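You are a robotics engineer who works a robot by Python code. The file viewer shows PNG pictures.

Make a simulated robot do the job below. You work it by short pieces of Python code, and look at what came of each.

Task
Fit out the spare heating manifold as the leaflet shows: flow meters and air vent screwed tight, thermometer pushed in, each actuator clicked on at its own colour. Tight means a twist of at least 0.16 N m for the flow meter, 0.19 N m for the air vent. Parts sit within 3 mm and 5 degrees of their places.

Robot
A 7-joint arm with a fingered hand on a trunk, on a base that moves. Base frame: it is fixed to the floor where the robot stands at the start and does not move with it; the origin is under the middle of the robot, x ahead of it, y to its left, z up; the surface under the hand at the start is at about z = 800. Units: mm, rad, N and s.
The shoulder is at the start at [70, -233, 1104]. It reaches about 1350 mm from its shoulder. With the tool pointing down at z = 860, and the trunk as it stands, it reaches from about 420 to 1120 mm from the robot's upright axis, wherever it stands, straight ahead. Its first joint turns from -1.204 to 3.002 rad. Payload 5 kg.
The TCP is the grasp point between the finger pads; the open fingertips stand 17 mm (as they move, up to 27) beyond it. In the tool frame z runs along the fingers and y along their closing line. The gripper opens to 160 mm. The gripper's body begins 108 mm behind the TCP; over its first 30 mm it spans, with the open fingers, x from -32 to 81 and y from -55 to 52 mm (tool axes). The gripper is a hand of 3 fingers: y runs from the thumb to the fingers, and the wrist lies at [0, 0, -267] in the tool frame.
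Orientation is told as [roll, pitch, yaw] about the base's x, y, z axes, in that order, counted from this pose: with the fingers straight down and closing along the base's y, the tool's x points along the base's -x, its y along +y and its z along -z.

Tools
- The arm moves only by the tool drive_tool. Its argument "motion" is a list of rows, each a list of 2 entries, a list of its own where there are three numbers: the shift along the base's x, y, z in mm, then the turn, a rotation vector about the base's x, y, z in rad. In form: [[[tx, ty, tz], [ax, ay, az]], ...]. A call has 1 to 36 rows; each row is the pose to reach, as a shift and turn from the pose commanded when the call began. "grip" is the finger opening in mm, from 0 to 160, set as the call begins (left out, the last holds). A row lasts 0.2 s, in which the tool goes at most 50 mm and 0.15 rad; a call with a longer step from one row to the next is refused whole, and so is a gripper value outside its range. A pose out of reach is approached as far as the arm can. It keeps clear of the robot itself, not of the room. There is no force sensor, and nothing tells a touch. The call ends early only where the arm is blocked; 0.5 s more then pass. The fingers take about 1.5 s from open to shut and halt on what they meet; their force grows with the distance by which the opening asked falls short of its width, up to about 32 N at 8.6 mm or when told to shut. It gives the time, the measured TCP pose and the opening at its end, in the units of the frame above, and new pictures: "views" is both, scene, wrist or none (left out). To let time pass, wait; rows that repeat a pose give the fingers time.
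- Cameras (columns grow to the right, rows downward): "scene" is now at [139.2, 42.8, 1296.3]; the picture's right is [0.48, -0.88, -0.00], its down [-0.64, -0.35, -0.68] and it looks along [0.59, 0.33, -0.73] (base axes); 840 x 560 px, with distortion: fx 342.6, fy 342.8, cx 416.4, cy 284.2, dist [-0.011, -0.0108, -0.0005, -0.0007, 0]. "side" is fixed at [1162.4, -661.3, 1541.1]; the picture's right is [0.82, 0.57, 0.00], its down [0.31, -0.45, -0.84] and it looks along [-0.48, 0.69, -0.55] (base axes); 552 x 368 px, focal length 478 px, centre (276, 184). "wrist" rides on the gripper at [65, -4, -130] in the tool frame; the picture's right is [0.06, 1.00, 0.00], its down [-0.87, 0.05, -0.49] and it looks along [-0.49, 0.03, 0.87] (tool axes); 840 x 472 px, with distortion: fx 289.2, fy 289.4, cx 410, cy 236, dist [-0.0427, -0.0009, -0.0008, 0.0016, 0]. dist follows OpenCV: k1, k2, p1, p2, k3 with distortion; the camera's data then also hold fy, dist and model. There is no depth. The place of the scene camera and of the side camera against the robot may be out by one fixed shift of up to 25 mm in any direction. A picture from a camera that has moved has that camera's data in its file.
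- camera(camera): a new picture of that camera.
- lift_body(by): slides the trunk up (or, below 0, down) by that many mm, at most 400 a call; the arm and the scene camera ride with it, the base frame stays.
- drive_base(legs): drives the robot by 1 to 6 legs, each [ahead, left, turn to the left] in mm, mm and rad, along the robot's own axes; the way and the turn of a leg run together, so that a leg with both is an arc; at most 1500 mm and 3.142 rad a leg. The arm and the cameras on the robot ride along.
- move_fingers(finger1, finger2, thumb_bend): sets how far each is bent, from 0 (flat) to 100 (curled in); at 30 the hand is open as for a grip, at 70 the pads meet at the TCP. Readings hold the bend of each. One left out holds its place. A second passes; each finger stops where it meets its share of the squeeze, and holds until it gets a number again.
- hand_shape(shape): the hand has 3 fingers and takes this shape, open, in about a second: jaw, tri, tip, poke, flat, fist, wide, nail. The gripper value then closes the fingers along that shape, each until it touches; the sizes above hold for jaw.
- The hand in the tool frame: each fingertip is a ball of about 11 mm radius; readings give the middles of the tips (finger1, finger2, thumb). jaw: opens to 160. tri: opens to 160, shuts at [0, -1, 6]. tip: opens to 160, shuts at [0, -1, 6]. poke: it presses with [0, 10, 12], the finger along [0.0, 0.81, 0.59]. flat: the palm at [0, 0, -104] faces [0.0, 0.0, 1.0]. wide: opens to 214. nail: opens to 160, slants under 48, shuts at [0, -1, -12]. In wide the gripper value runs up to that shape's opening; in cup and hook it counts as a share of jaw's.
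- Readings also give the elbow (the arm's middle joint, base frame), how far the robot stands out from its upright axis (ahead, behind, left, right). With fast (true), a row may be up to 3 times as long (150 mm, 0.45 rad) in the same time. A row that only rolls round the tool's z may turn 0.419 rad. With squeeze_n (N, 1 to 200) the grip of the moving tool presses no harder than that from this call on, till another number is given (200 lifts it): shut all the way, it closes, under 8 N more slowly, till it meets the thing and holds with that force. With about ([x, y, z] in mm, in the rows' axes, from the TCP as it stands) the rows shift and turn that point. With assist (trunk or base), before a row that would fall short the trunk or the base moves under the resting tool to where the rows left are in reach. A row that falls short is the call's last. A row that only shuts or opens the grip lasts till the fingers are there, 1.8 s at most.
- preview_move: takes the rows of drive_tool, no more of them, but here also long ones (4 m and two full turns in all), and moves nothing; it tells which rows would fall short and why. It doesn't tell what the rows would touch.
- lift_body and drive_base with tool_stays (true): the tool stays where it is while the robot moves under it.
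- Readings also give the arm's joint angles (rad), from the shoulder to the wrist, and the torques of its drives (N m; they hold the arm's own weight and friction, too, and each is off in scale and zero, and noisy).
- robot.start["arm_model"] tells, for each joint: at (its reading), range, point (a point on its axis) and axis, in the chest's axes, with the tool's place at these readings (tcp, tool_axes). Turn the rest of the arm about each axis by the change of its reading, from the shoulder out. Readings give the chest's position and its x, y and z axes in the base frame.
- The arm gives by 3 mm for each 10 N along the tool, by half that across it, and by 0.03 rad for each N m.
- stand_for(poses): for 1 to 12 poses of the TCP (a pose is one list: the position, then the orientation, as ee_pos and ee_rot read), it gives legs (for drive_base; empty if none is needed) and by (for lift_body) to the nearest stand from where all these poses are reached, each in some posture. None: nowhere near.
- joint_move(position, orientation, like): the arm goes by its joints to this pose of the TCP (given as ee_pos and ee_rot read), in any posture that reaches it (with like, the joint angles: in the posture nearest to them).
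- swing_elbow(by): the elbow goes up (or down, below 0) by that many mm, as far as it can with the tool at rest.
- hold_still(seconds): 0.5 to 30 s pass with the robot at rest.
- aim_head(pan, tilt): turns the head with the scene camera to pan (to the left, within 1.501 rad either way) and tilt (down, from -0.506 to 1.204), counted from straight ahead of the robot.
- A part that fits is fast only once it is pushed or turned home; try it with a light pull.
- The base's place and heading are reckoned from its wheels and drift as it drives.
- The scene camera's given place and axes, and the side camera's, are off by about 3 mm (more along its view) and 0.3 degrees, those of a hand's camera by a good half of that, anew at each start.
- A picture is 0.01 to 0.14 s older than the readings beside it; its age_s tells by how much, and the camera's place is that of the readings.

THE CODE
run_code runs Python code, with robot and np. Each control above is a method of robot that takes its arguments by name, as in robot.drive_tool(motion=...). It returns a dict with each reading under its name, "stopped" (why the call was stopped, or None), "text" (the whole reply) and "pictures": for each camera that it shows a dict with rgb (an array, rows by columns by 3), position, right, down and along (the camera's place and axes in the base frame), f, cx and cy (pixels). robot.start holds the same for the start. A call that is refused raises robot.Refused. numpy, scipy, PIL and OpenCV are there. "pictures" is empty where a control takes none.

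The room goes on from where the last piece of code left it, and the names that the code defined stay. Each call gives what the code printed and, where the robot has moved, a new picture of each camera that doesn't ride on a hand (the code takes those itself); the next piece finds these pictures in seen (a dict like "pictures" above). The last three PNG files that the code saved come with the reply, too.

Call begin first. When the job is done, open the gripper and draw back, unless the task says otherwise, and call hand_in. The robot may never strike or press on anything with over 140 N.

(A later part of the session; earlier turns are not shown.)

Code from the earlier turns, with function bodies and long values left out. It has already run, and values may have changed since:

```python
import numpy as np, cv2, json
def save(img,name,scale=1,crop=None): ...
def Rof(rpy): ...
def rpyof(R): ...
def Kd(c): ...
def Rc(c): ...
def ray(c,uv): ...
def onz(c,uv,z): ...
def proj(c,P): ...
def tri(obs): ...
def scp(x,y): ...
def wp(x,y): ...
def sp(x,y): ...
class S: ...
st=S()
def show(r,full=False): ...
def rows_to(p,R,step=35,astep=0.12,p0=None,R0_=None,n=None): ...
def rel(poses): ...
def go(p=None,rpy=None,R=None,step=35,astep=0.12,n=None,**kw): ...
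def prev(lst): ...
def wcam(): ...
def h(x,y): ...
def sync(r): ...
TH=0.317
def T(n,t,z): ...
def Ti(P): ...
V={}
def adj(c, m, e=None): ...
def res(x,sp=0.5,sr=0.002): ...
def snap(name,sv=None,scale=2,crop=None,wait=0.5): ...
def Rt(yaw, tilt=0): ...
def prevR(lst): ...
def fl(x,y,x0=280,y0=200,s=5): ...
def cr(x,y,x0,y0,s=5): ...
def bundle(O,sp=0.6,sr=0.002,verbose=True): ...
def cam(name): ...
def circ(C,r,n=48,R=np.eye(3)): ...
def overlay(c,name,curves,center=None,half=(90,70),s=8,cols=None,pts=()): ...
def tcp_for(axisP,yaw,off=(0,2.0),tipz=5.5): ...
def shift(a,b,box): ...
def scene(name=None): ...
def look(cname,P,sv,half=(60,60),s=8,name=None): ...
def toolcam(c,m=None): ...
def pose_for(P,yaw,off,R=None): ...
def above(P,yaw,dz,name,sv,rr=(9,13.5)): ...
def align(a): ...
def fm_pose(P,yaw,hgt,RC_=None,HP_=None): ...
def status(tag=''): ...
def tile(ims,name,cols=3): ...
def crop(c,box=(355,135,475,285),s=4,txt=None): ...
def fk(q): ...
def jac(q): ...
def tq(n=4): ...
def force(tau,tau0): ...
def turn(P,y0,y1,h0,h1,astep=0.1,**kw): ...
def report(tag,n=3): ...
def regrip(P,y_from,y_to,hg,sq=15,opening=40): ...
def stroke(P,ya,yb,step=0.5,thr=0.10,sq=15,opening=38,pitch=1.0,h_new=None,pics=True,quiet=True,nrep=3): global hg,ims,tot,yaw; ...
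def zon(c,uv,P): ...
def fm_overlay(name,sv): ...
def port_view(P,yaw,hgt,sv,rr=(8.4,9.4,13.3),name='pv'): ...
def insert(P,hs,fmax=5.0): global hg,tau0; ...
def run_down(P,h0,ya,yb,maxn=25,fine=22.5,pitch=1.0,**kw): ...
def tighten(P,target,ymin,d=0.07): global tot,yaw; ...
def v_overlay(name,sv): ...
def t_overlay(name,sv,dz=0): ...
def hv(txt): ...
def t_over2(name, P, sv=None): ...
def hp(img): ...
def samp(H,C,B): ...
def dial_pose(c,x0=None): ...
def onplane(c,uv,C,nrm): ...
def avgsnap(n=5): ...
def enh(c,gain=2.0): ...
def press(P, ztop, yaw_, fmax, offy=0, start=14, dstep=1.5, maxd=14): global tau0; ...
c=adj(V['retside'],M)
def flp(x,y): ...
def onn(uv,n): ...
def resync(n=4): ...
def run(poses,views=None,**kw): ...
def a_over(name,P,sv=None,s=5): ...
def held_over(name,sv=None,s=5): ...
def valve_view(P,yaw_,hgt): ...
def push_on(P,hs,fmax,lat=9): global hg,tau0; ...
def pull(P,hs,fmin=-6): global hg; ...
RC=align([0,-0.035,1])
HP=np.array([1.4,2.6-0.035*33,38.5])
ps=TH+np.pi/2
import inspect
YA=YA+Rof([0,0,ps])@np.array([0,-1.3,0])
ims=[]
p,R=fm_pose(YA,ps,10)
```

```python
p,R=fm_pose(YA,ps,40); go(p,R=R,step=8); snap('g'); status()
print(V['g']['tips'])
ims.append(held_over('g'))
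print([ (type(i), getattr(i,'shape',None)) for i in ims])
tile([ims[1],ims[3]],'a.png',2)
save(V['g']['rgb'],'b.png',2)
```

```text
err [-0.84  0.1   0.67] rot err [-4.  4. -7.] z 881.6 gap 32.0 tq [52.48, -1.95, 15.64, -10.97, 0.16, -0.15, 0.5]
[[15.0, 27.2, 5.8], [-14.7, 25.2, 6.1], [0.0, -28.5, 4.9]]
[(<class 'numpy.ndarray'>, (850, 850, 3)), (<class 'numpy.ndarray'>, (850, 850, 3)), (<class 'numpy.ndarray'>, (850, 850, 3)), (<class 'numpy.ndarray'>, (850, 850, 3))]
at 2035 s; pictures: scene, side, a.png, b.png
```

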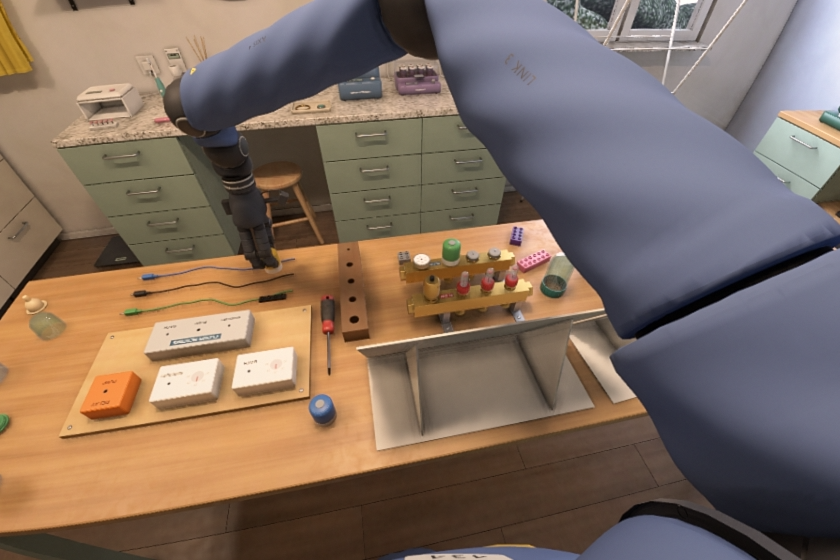

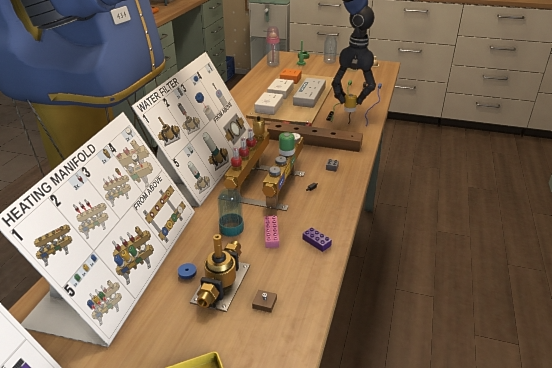

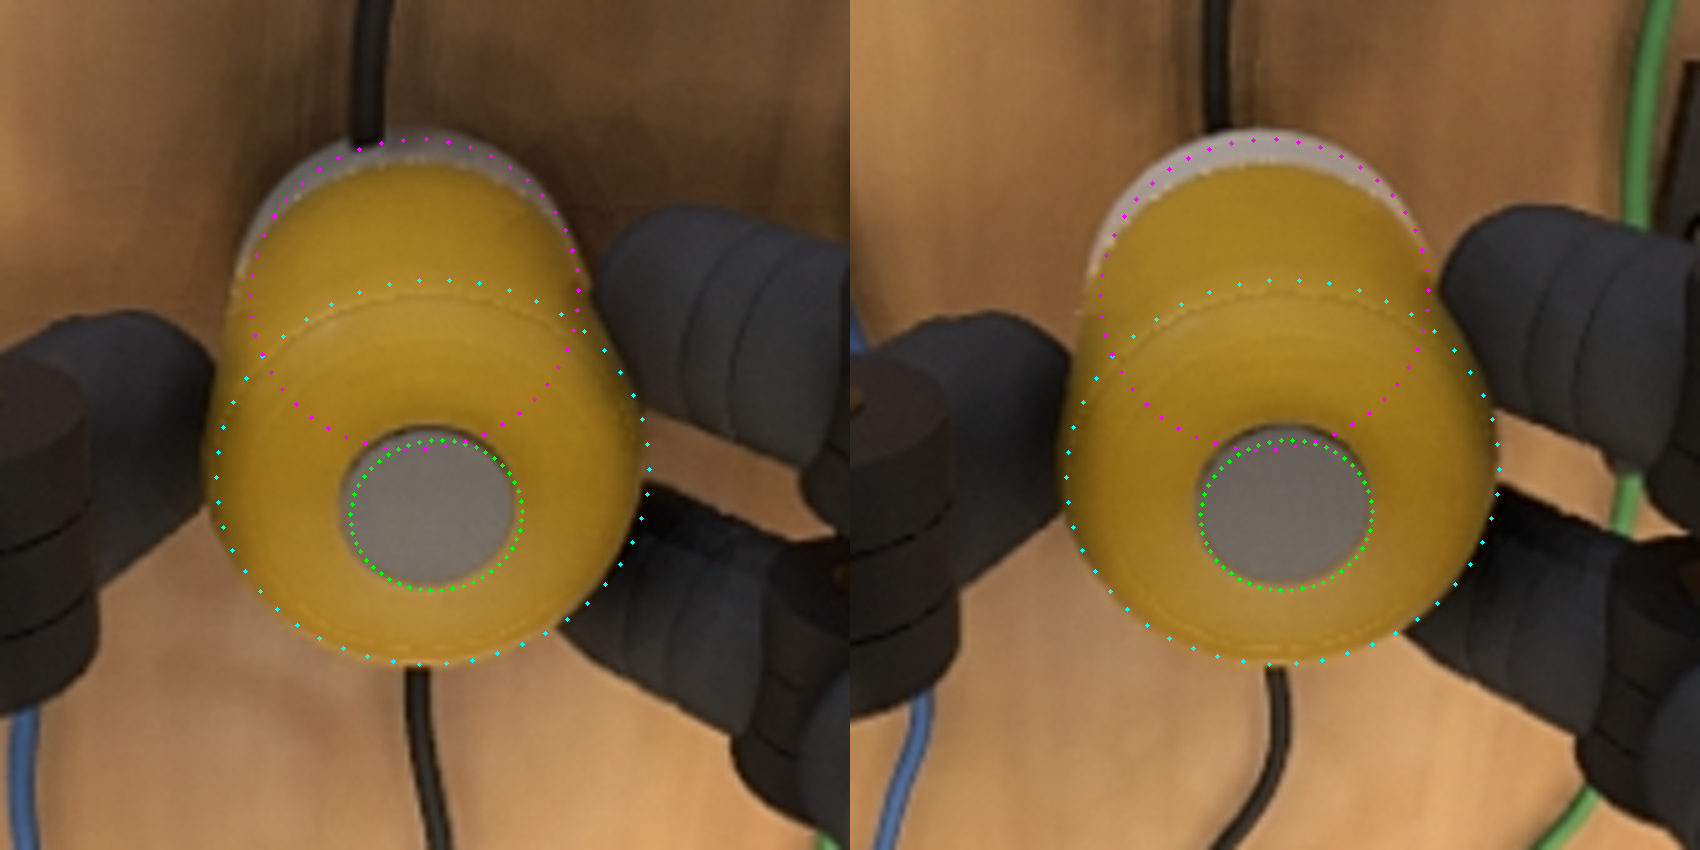

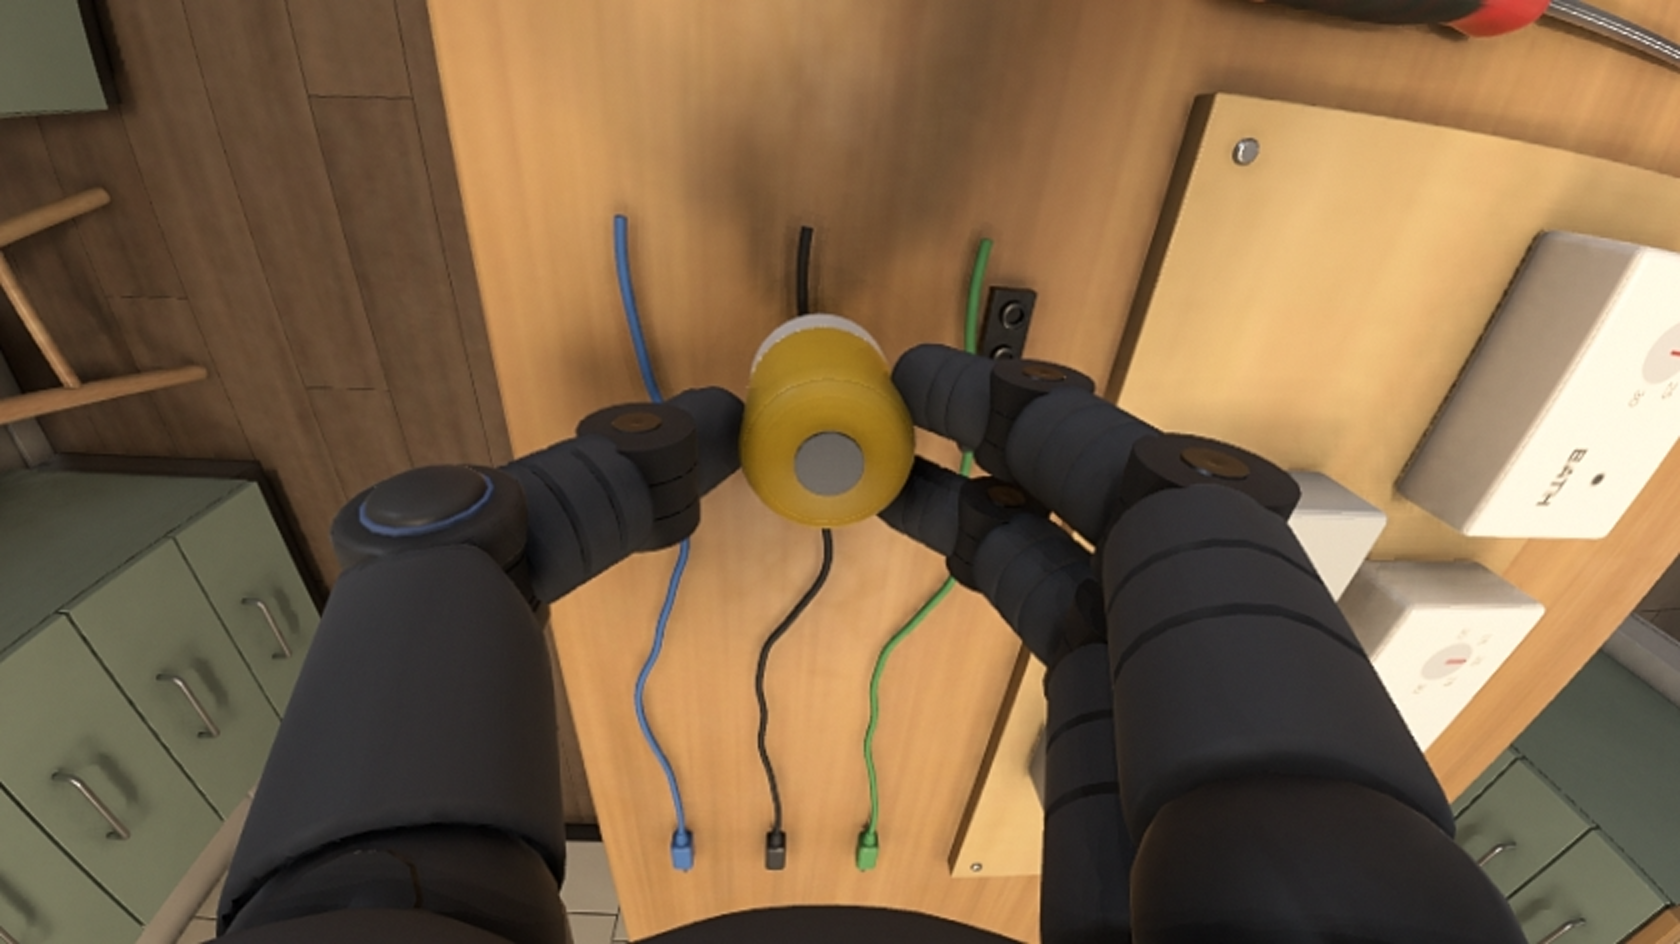

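```python
RC=align([0.004,-0.040,1]); HP=np.array([1.6,0.9,38.5])
im0=held_over('g')
yaw=TH+np.pi/2
go(st.p+[0,0,1060-st.p[2]],step=25)
V2=T(587.3-0.6,56-0.7,888.5)
p,R=fm_pose(V2,yaw,130)
print(prevR([(p,R)]))
go(p,R=R,step=30); status()
im1=valve_view(V2,yaw,100)
tile([im0,im1],'a.png',2)
save(V['vv']['rgb'],'b.png',2)
```

```text
every row is in reach
fingertips at the last pose, as now bent (base frame): [[521.0, 215.0, 1053.0], [513.0, 244.0, 1053.0], [569.0, 246.0, 1051.0]]
{'stopped': None, 'text': 'every row is in reach\nfingertips at the last pose, as now bent (base frame): [[521.0, 215.0, 1053.0], [513.0, 244.0, 1053.0], [569.0, 246.0, 1051.0]]', 'every row is in reach': '', 'fingertips at the last pose, as now bent (base frame)': [[521.0, 215.0, 1053.0], [513.0, 244.0, 1053.0], [569.0, 246.0, 1051.0]], 'pictures': {}}
 err [-0.01 -0.69  1.06] rot err [-1. -3. -6.] z 1058.0 gap 32.1 tq [38.24, -19.98, 17.94, -10.5, 0.06, -0.17, 0.55]
 err [-0.2  -0.63  0.16] rot err [-7. -2. -6.] z 1027.1 gap 32.1 tq [39.04, -19.65, 18.5, -9.0, -0.01, -0.12, 0.55]
at 2042 s; pictures: scene, side, a.png, b.png
```

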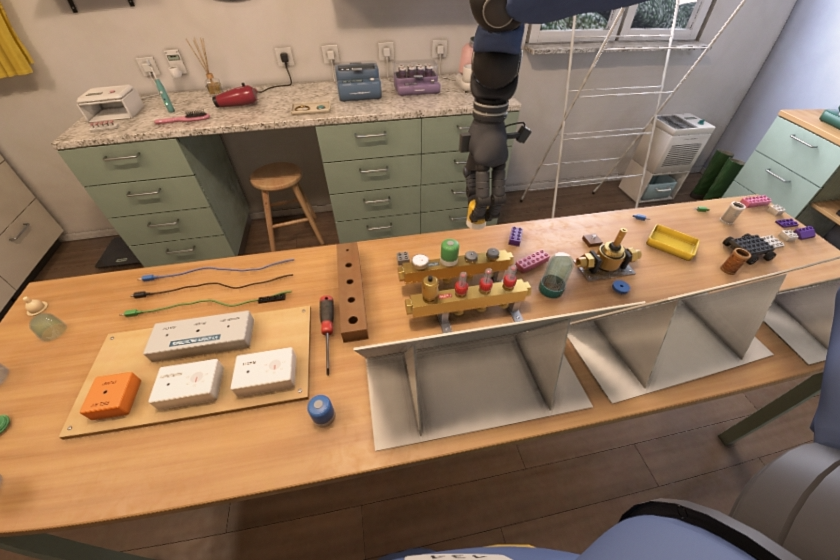

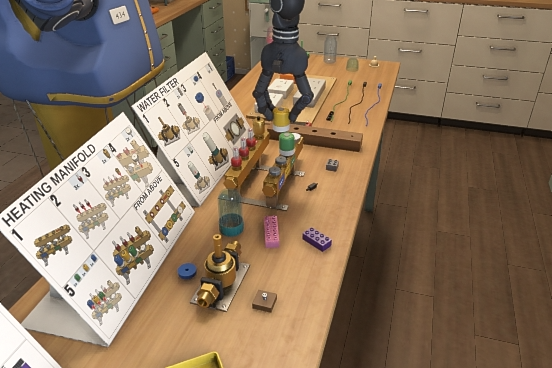

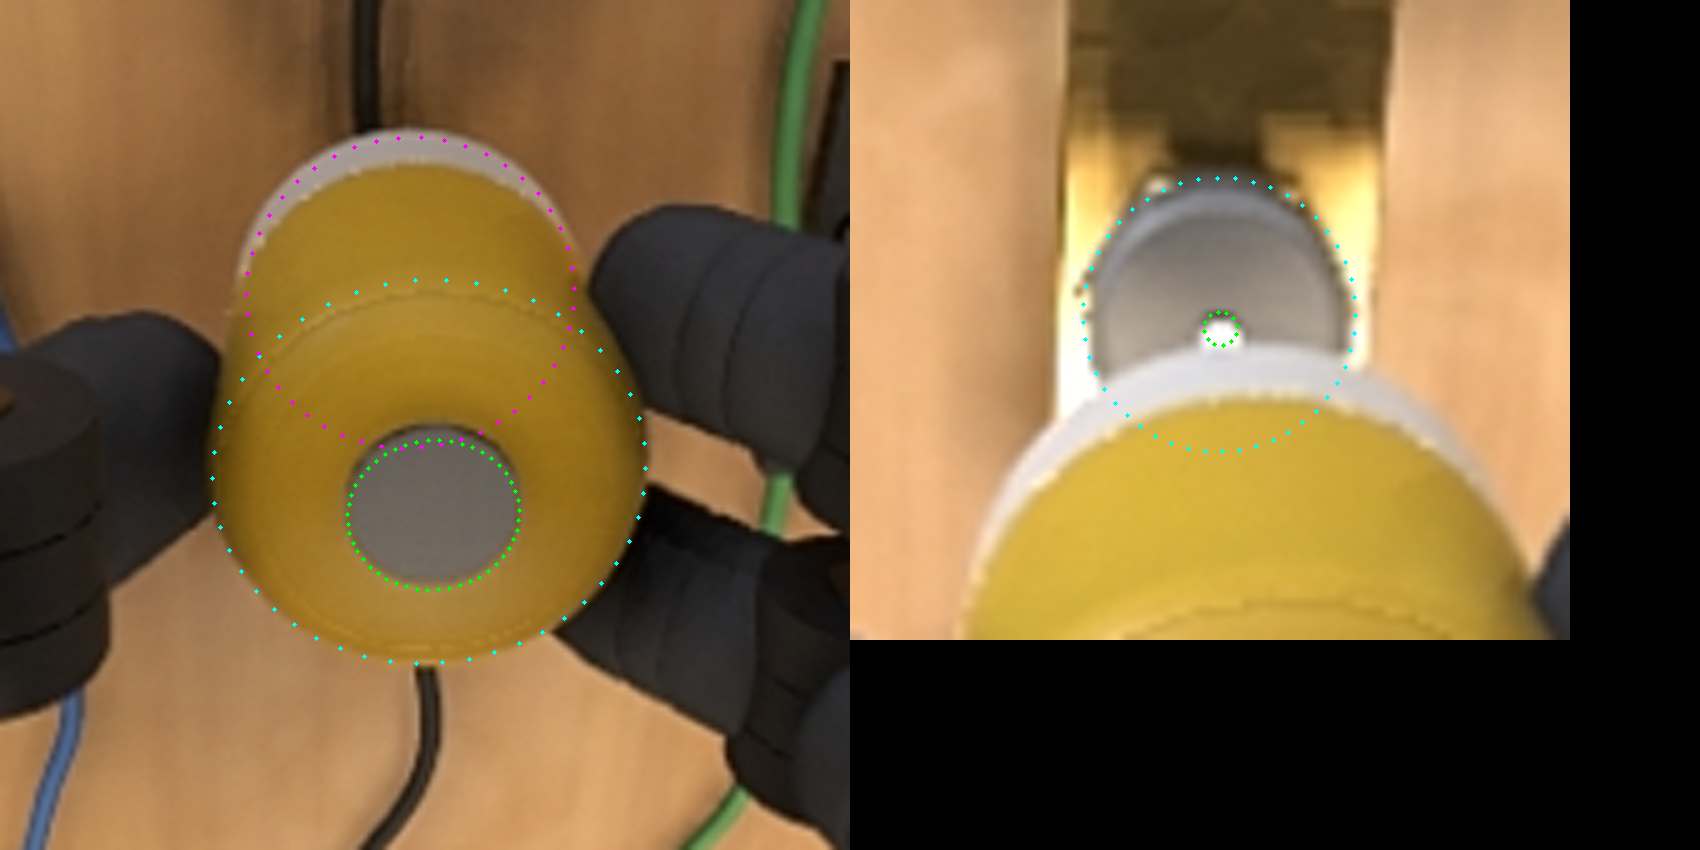

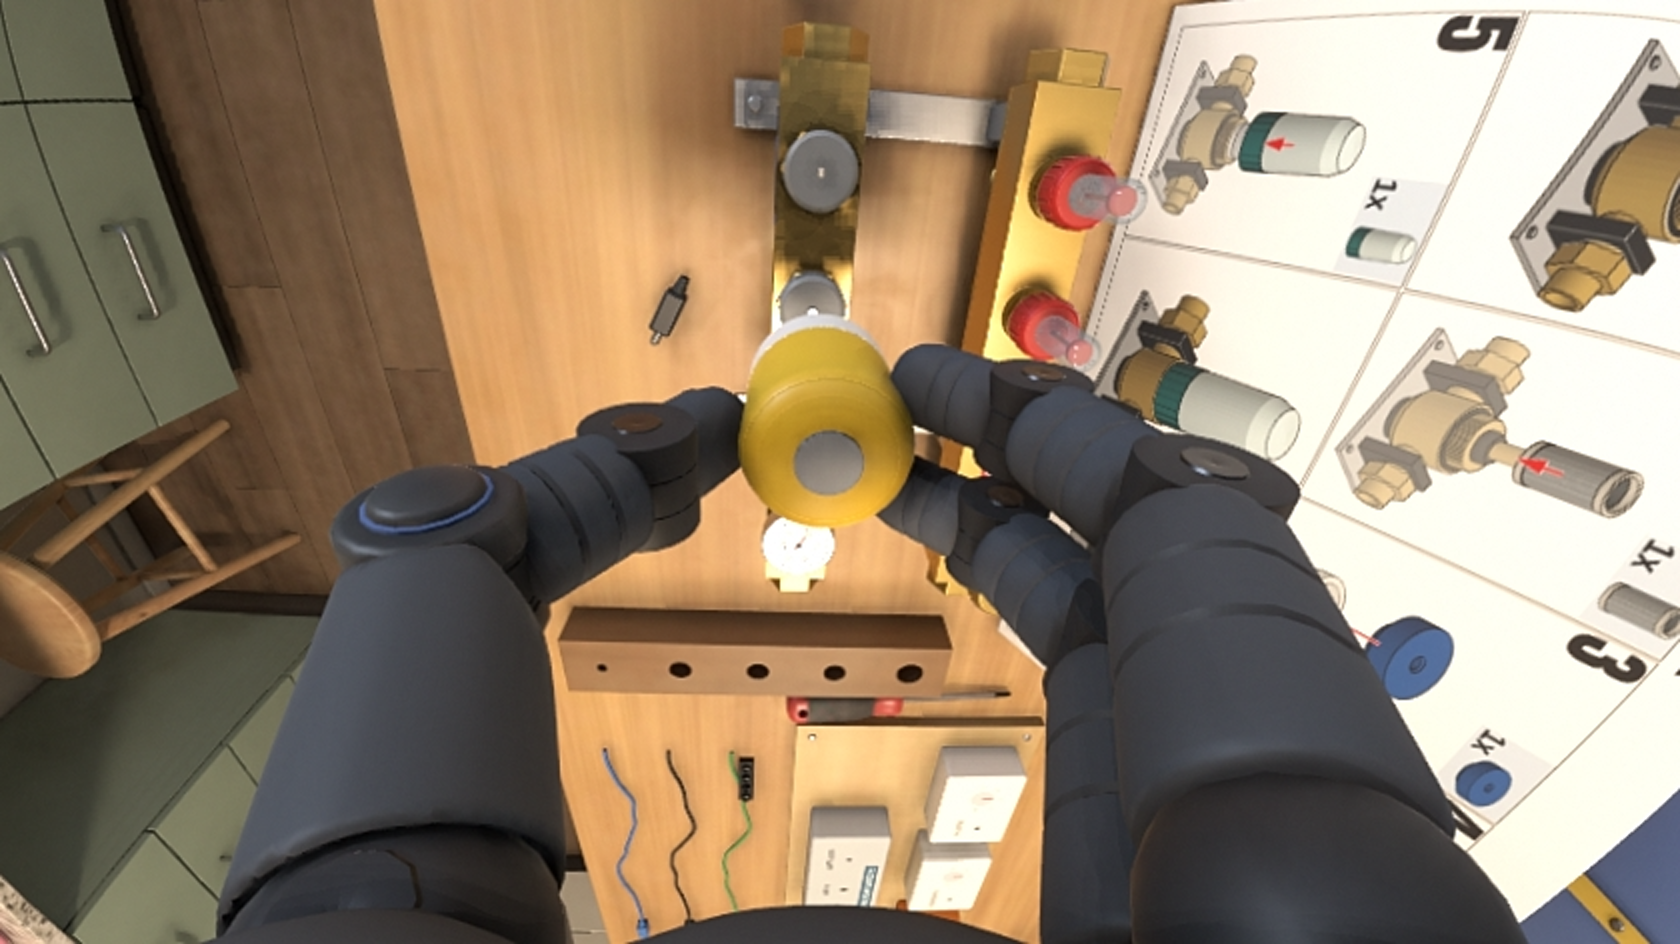

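```python
V2=V2+T(0,0.3,0)-T(0,0,0)
p,R=fm_pose(V2,yaw,50); go(p,R=R,step=15)
ims=push_on(V2,(30,18,12,9,7,5,3,1.5,0,-1.5),12)
tile(ims[-8:],'a.png',4)
```

```text
h 30 z err 1.3 foot h 31.3 F [-0. -0. -0. -0.] gap 31.9 top px [-0.01  0.01]
h 18 z err 1.4 foot h 19.4 F [-0.05 -0.05 -0.26  0.01] gap 31.9 top px [-0.02  0.01]
h 12 z err 0.1 foot h 12.1 F [ 0.09  0.    0.19 -0.05] gap 31.9 top px [-0.02  0.01]
h 9 z err 1.5 foot h 10.5 F [ 0.17 -0.05 -0.15 -0.02] gap 31.9 top px [-0.03  0.02]
h 7 z err 0.5 foot h 7.5 F [ 0.06 -0.11 -0.38 -0.01] gap 32.5 top px [-0.35 -0.2 ]
h 5 z err -0.1 foot h 4.9 F [-0.   -0.24  0.19 -0.03] gap 31.7 top px [-0.27  0.06]
h 3 z err 1.2 foot h 4.2 F [-0.79 -0.34  0.42  0.  ] gap 31.7 top px [-0.24  0.17]
h 1.5 z err 0.4 foot h 1.9 F [-1.26  0.01 -0.13  0.02] gap 31.7 top px [-0.24  0.1 ]
h 0 z err 1.8 foot h 1.8 F [-1.22 -0.87  0.8  -0.02] gap 32.3 top px [-0.45  0.12]
h -1.5 z err 2.4 foot h 0.9 F [-1.34 -0.69  3.27 -0.02] gap 31.9 top px [-0.42  0.38]
at 2076 s; pictures: scene, side, a.png
```

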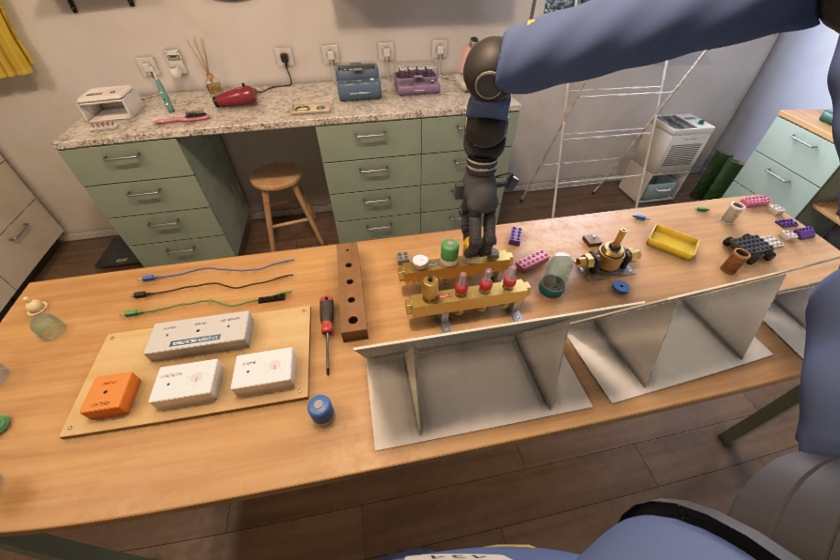

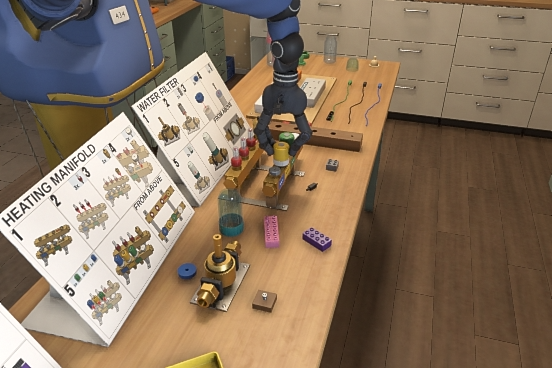

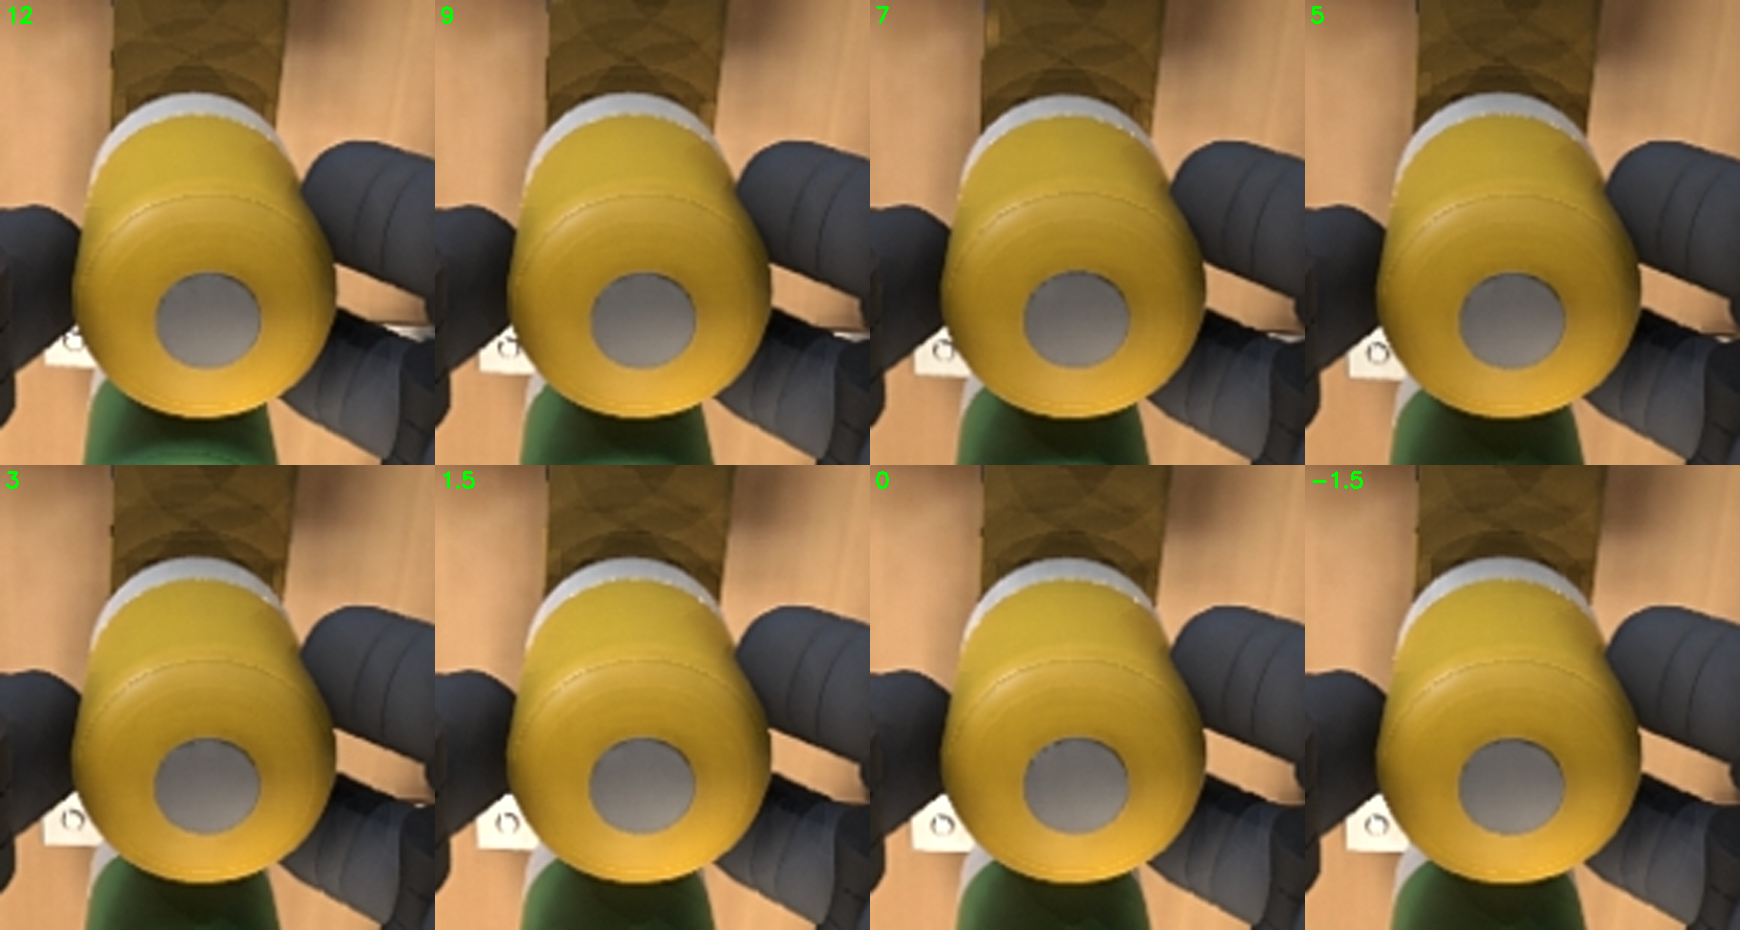

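```python
ims=push_on(V2,(-2.5,-3.5,-4.5,-5.5,-6.5,-7.5,-8.5,-9.5,-10.5),20)
print('pull')
ok=pull(V2,(-5,-2,-0.5,1,2,3,4)); print(ok)
tile(ims[-4:],'a.png',4)
```

```text
h -2.5 z err 3.4 foot h 0.9 F [-2.5  -1.64  8.39  0.03] gap 32.2 top px [0.83 0.29]
h -3.5 z err 4.3 foot h 0.8 F [-2.67 -1.91 10.24  0.01] gap 32.3 top px [0.99 0.42]
h -4.5 z err 5.1 foot h 0.6 F [-2.77 -2.27 11.59 -0.02] gap 32.1 top px [0.99 0.58]
h -5.5 z err 5.9 foot h 0.4 F [-3.08 -2.64 14.82  0.02] gap 32.4 top px [1.17 0.87]
h -6.5 z err 6.6 foot h 0.1 F [-3.34 -2.83 17.46  0.02] gap 33.1 top px [1.6  0.87]
h -7.5 z err 7.6 foot h 0.1 F [-3.35 -2.97 17.68  0.04] gap 33.1 top px [1.56 0.87]
h -8.5 z err 8.4 foot h -0.1 F [-3.73 -3.18 20.29 -0.03] gap 33.3 top px [1.98 1.12]
pull
h -5 foot h 0.2 F [-2.69 -2.14 13.1   0.  ] gap 33.1 top px [1.76 0.92]
h -2 foot h 0.6 F [-0.01 -2.05  5.6   0.  ] gap 32.8 top px [1.   0.57]
h -0.5 foot h 0.1 F [-0.85 -1.12  2.77  0.03] gap 33.0 top px [1.37 0.41]
h 1 foot h 0.5 F [-0.5  -0.95 -2.74  0.01] gap 32.7 top px [0.92 0.01]
h 2 foot h 0.6 F [ 1.97 -1.84 -3.53  0.02] gap 32.3 top px [ 0.07 -0.13]
h 3 foot h 0.9 F [-0.21 -1.02 -5.63  0.03] gap 32.2 top px [ 0.3  -0.24]
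h 4 foot h 1.2 F [-1.07 -0.68 -9.17  0.03] gap 31.9 top px [ 0.7  -0.76]
True
at 2117 s; pictures: scene, side, a.png
```

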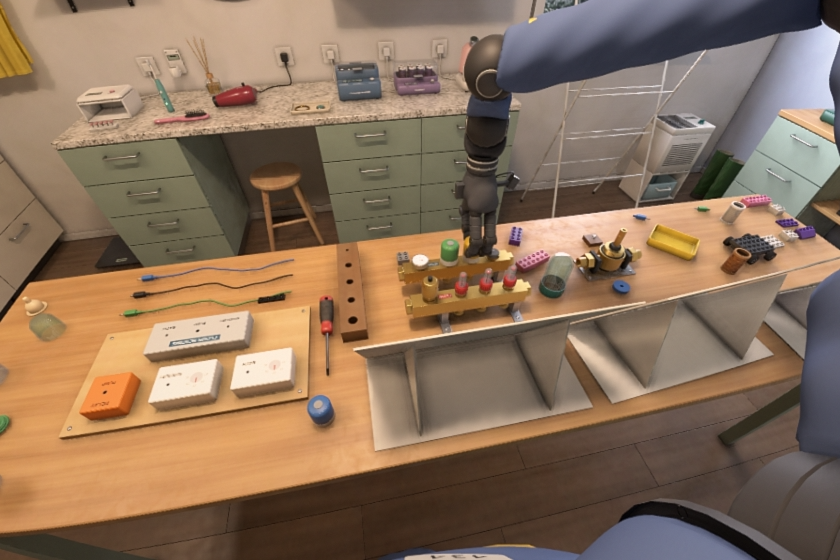

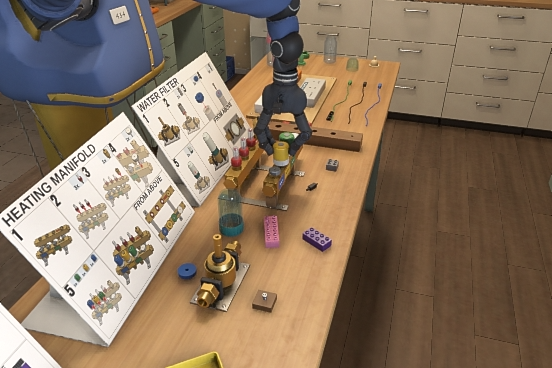

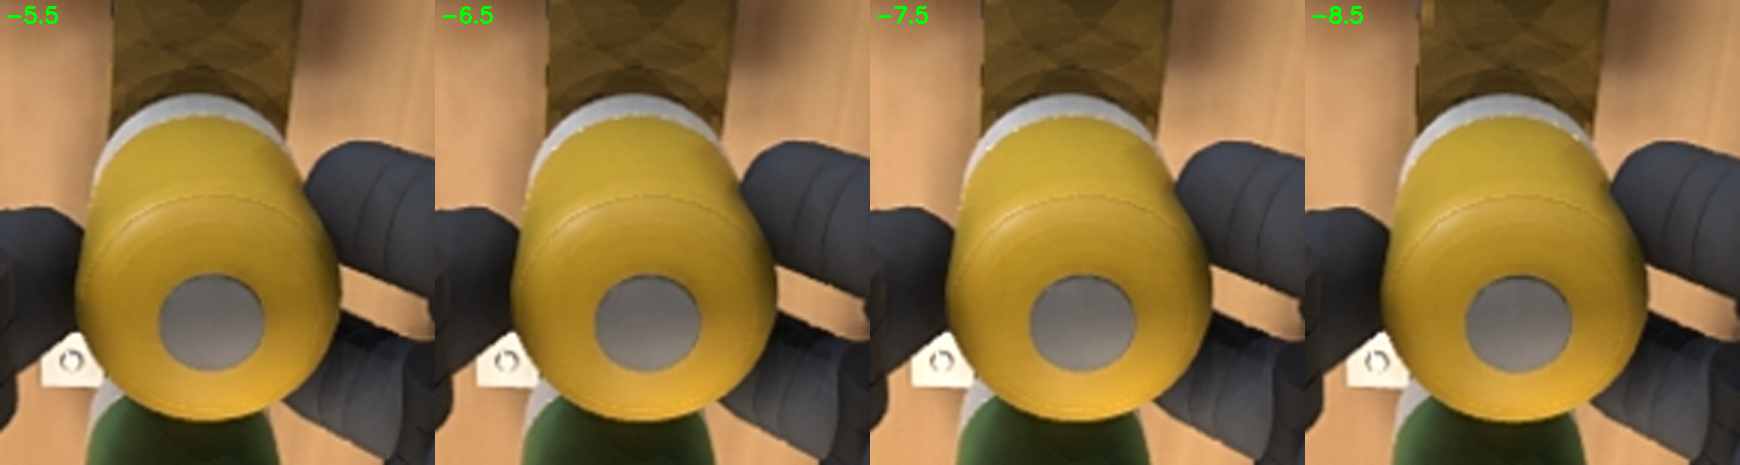

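```python
_=push_on(V2,(-1,-4,-7),30)
p,R=fm_pose(V2,yaw,-0.5); go(p,R=R,step=2)
go(grip=52); robot.hold_still(seconds=0.5); snap('r0'); status()
go(st.p+[0,0,60],step=10); snap('r1'); status()
go(st.p+[0,0,60],step=20); snap('r2'); status()
tile([crop(V[k],(300,90,540,330),s=2.6,txt=k) if False else crop(V[k],(310,90,520,330),s=3,txt=k) for k in ('r0','r1','r2')],'a.png',3)
save(V['r2']['rgb'],'b.png',2)
```

```text
h -1 z err 1.5 foot h 0.5 F [-1.88 -1.62  3.36  0.04] gap 32.0 top px [1.04 0.07]
h -4 z err 3.7 foot h -0.3 F [-2.8  -2.21  8.7  -0.02] gap 32.3 top px [1.44 0.38]
h -7 z err 6.2 foot h -0.8 F [-3.64 -3.45 16.12  0.02] gap 32.8 top px [1.83 0.79]
 err [-0.37  0.17  0.76] rot err [-7. -1. -6.] z 927.2 gap 52.9 tq [40.24, -17.45, 18.18, -6.62, 0.11, -0.16, 0.58]
 err [ 0.24 -0.55  0.76] rot err [-7. -1. -6.] z 987.2 gap 52.9 tq [39.43, -18.95, 18.57, -8.84, 0.11, -0.25, 0.53]
 err [-1.19  0.55 -0.74] rot err [-7. -1. -6.] z 1045.7 gap 52.9 tq [38.81, -20.49, 17.89, -8.83, 0.17, -0.28, 0.5]
at 2134 s; pictures: scene, side, a.png, b.png
```

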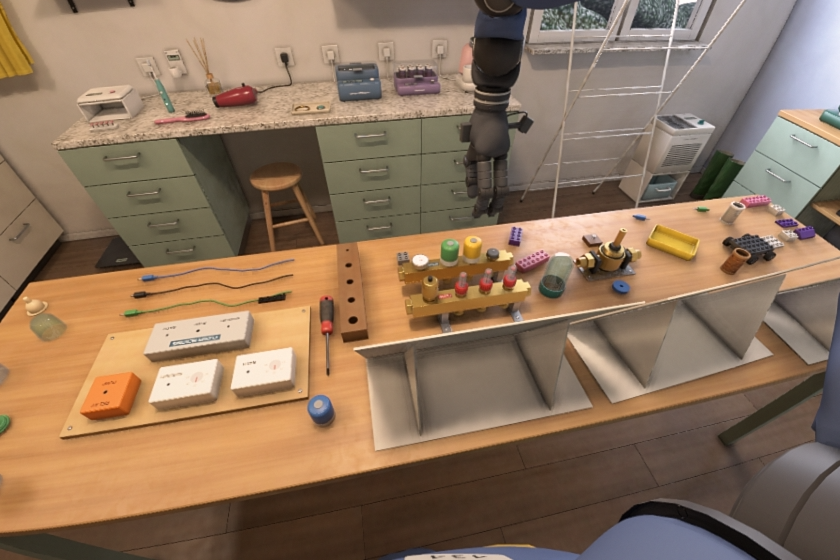

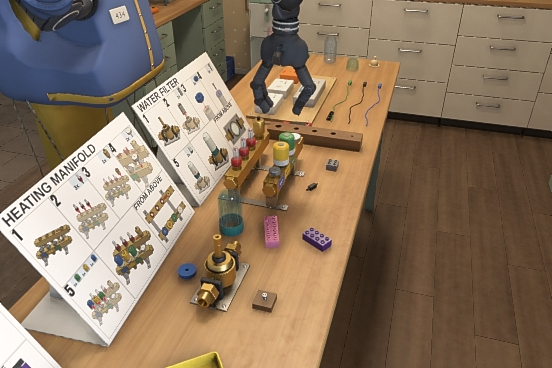

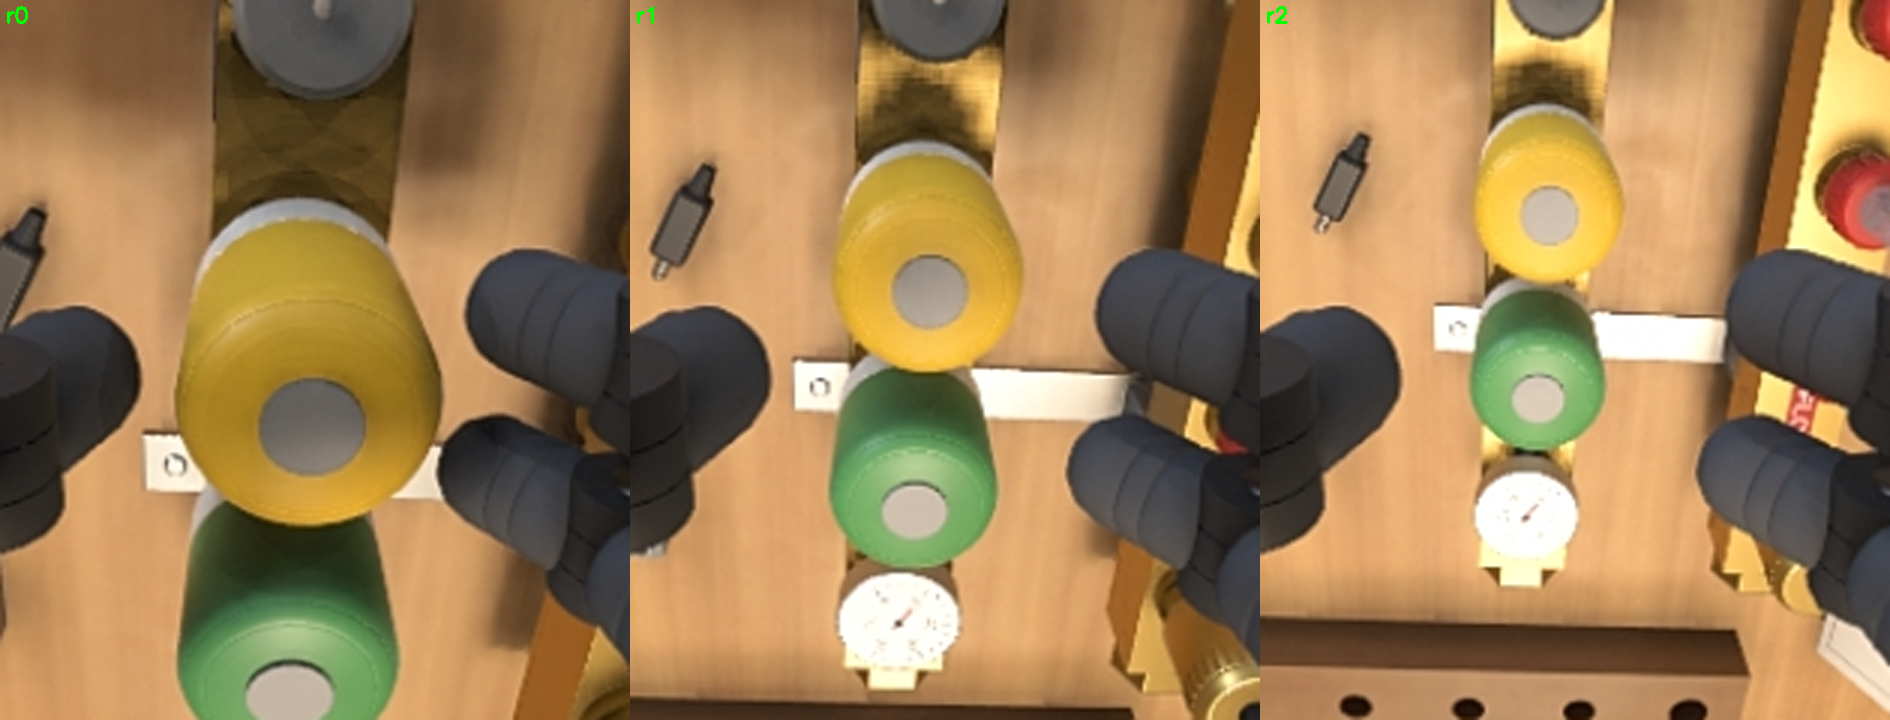

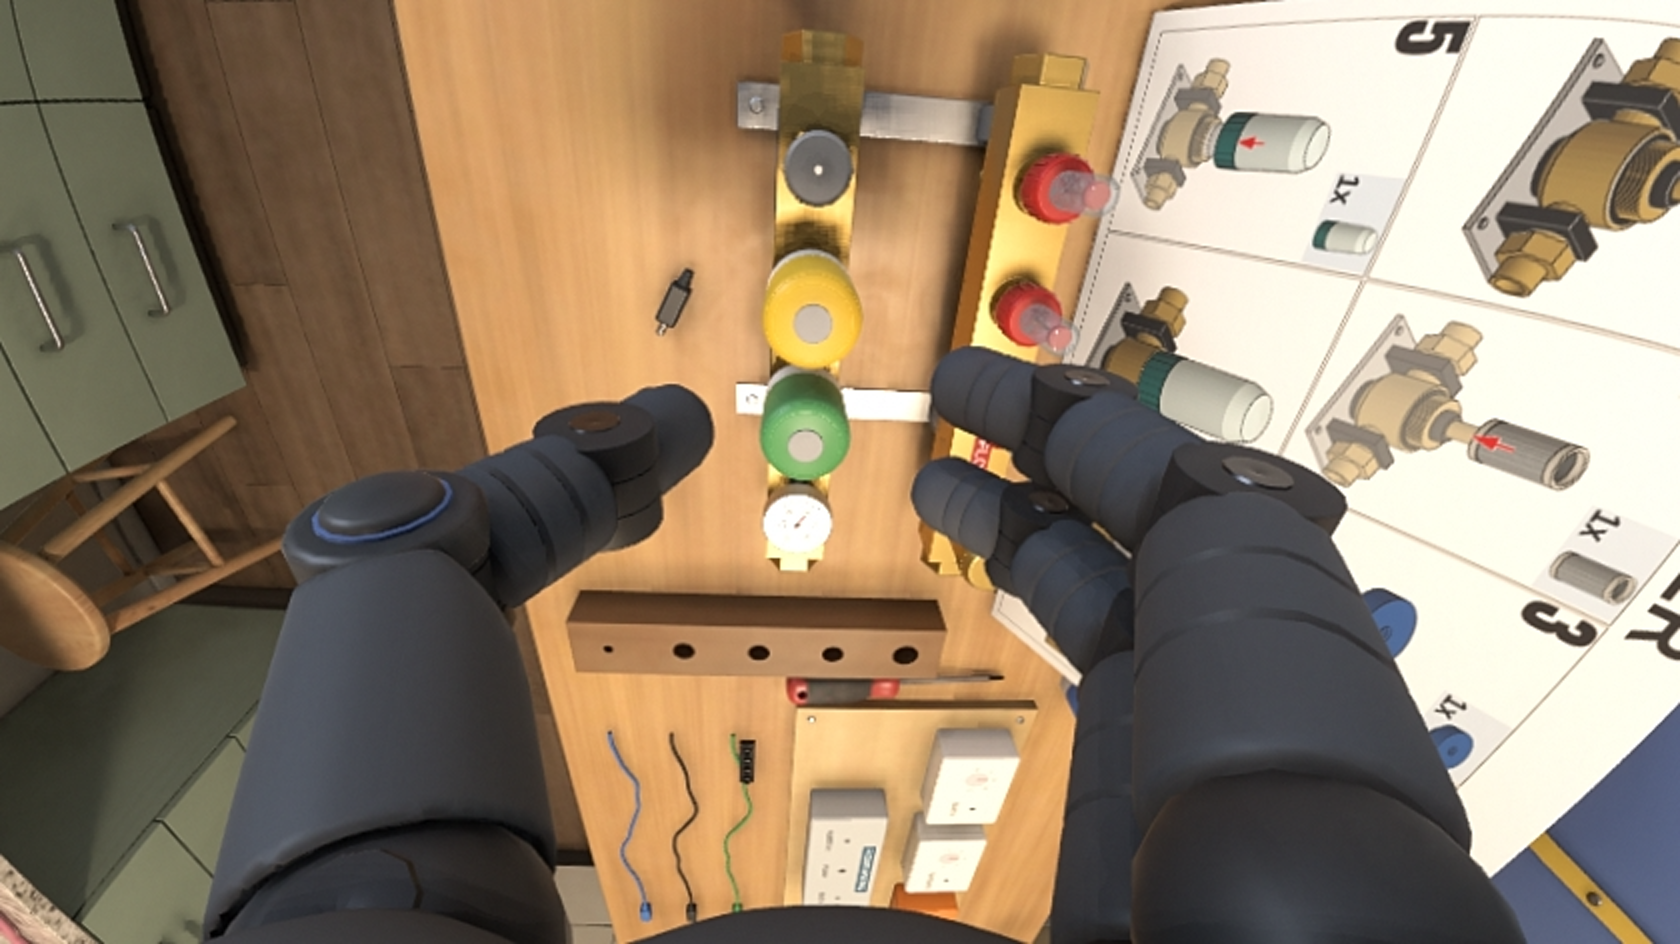

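```python
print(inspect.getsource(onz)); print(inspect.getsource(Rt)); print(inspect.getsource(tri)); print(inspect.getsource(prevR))
c=cam('scene')
print(Ti(np.array(c['position'])))
for nm,px,z in (('base near-left',(376,449),803),('base near-right',(593,406),803),('top-left',(355,348),1070),('top right',(646,302),1070),('blue top',(320,404),856),('blue foot',(323,420),803),('left edge',(369,362),803)):
    print(nm,Ti(onz(c,px,z)))
save(c['rgb'],'a.png',3,(250,280,660,480))
print(st.last['joint angles'],st.last.get('elbow'))
```

```text
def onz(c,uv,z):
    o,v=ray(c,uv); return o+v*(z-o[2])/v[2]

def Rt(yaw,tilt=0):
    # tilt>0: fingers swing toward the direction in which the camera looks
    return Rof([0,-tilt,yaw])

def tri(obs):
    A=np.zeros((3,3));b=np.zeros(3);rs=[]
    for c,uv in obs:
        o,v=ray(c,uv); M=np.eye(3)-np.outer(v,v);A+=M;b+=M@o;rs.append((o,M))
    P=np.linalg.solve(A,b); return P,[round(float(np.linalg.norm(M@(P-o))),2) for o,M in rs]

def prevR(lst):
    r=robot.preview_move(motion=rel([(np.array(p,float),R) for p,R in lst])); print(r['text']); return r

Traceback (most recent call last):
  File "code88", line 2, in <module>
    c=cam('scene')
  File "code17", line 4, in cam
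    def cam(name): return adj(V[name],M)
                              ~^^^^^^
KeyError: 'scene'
at 2134 s; pictures: none, as the robot has not moved
```

```python
c=robot.camera(camera='scene')['pictures']['scene']
print(Ti(np.array(c['position'])))
for nm,px,z in (('base near-left',(376,449),803),('base near-right',(593,406),803),('top-left',(355,348),1070),('top right',(646,302),1070),('blue top',(320,404),856),('blue foot',(323,420),803),('left edge',(369,362),803),('green top',(450,243),942),('yellow top',(473,240),942)):
    print(nm,Ti(onz(c,px,z)))
save(c['rgb'],'a.png',3,(250,280,660,480))
print(st.last['joint angles'],st.last.get('elbow'))
```

```text
[  19.57  306.68 1447.2 ]
base near-left [241.28 337.54 803.  ]
base near-right [234.88 -86.65 803.  ]
top-left [ 279.14  336.62 1070.  ]
top right [ 272.41  -86.08 1070.  ]
blue top [319.76 424.52 856.  ]
blue foot [313.36 429.8  803.  ]
left edge [421.34 331.11 803.  ]
green top [610.44 109.33 942.  ]
yellow top [610.23  53.77 942.  ]
[2.224, 0.71, -2.183, 1.906, -1.288, 0.429, -0.464] [371.2, -135.8, 1506.1]
at 2134 s; pictures: a.png
```

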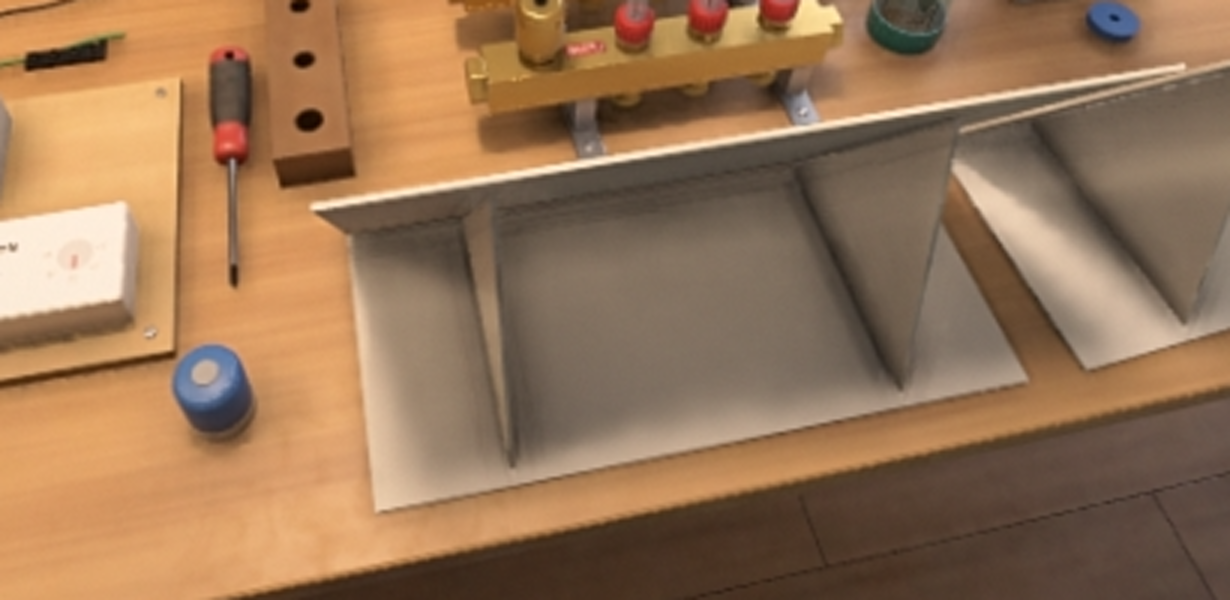

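```python
resync()
RC=align([0,-0.035,1]); HP=np.array([1.4,1.2,38.5])
BA=T(302,427,802.5)
for psi in (np.pi,3.6,-1.3,0):
    print('psi',psi)
    y=TH+psi
    mid=TH+(psi+np.pi/2)/2
    prevR([(T(587,150,1080),Rof([0,0,TH+np.pi/2])),(T(560,300,1080),Rof([0,0,mid])),(T(540,450,1080),Rof([0,0,y])),(T(302,450,1080),Rof([0,0,y])),fm_pose(BA,y,120),fm_pose(BA,y,0)])
```

```text
resync [ 0.06 -0.62 -0.06] [-2.04 -0.5  -5.72]
psi 3.141592653589793
every row is in reach
fingertips at the last pose, as now bent (base frame): [[177.0, 471.0, 836.0], [149.0, 463.0, 837.0], [140.0, 538.0, 836.0]]
psi 3.6
every row is in reach
fingertips at the last pose, as now bent (base frame): [[188.0, 485.0, 836.0], [166.0, 465.0, 837.0], [124.0, 528.0, 836.0]]
psi -1.3
would fall short: row 4, 5, 6 (row 4: joint 5, 7 at its end (1 is at the shoulder); short by 177.0 mm and 0.0 rad; another posture of the arm reaches the last pose; with assist the robot looks for a place from which the rows are in reach)
fingertips at the last pose, as now bent (base frame): [[175.0, 531.0, 836.0], [191.0, 505.0, 837.0], [121.0, 476.0, 836.0]]
psi 0
every row is in reach
fingertips at the last pose, as now bent (base frame): [[130.0, 529.0, 836.0], [159.0, 537.0, 837.0], [168.0, 462.0, 836.0]]
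at 2138 s; pictures: scene, side
```

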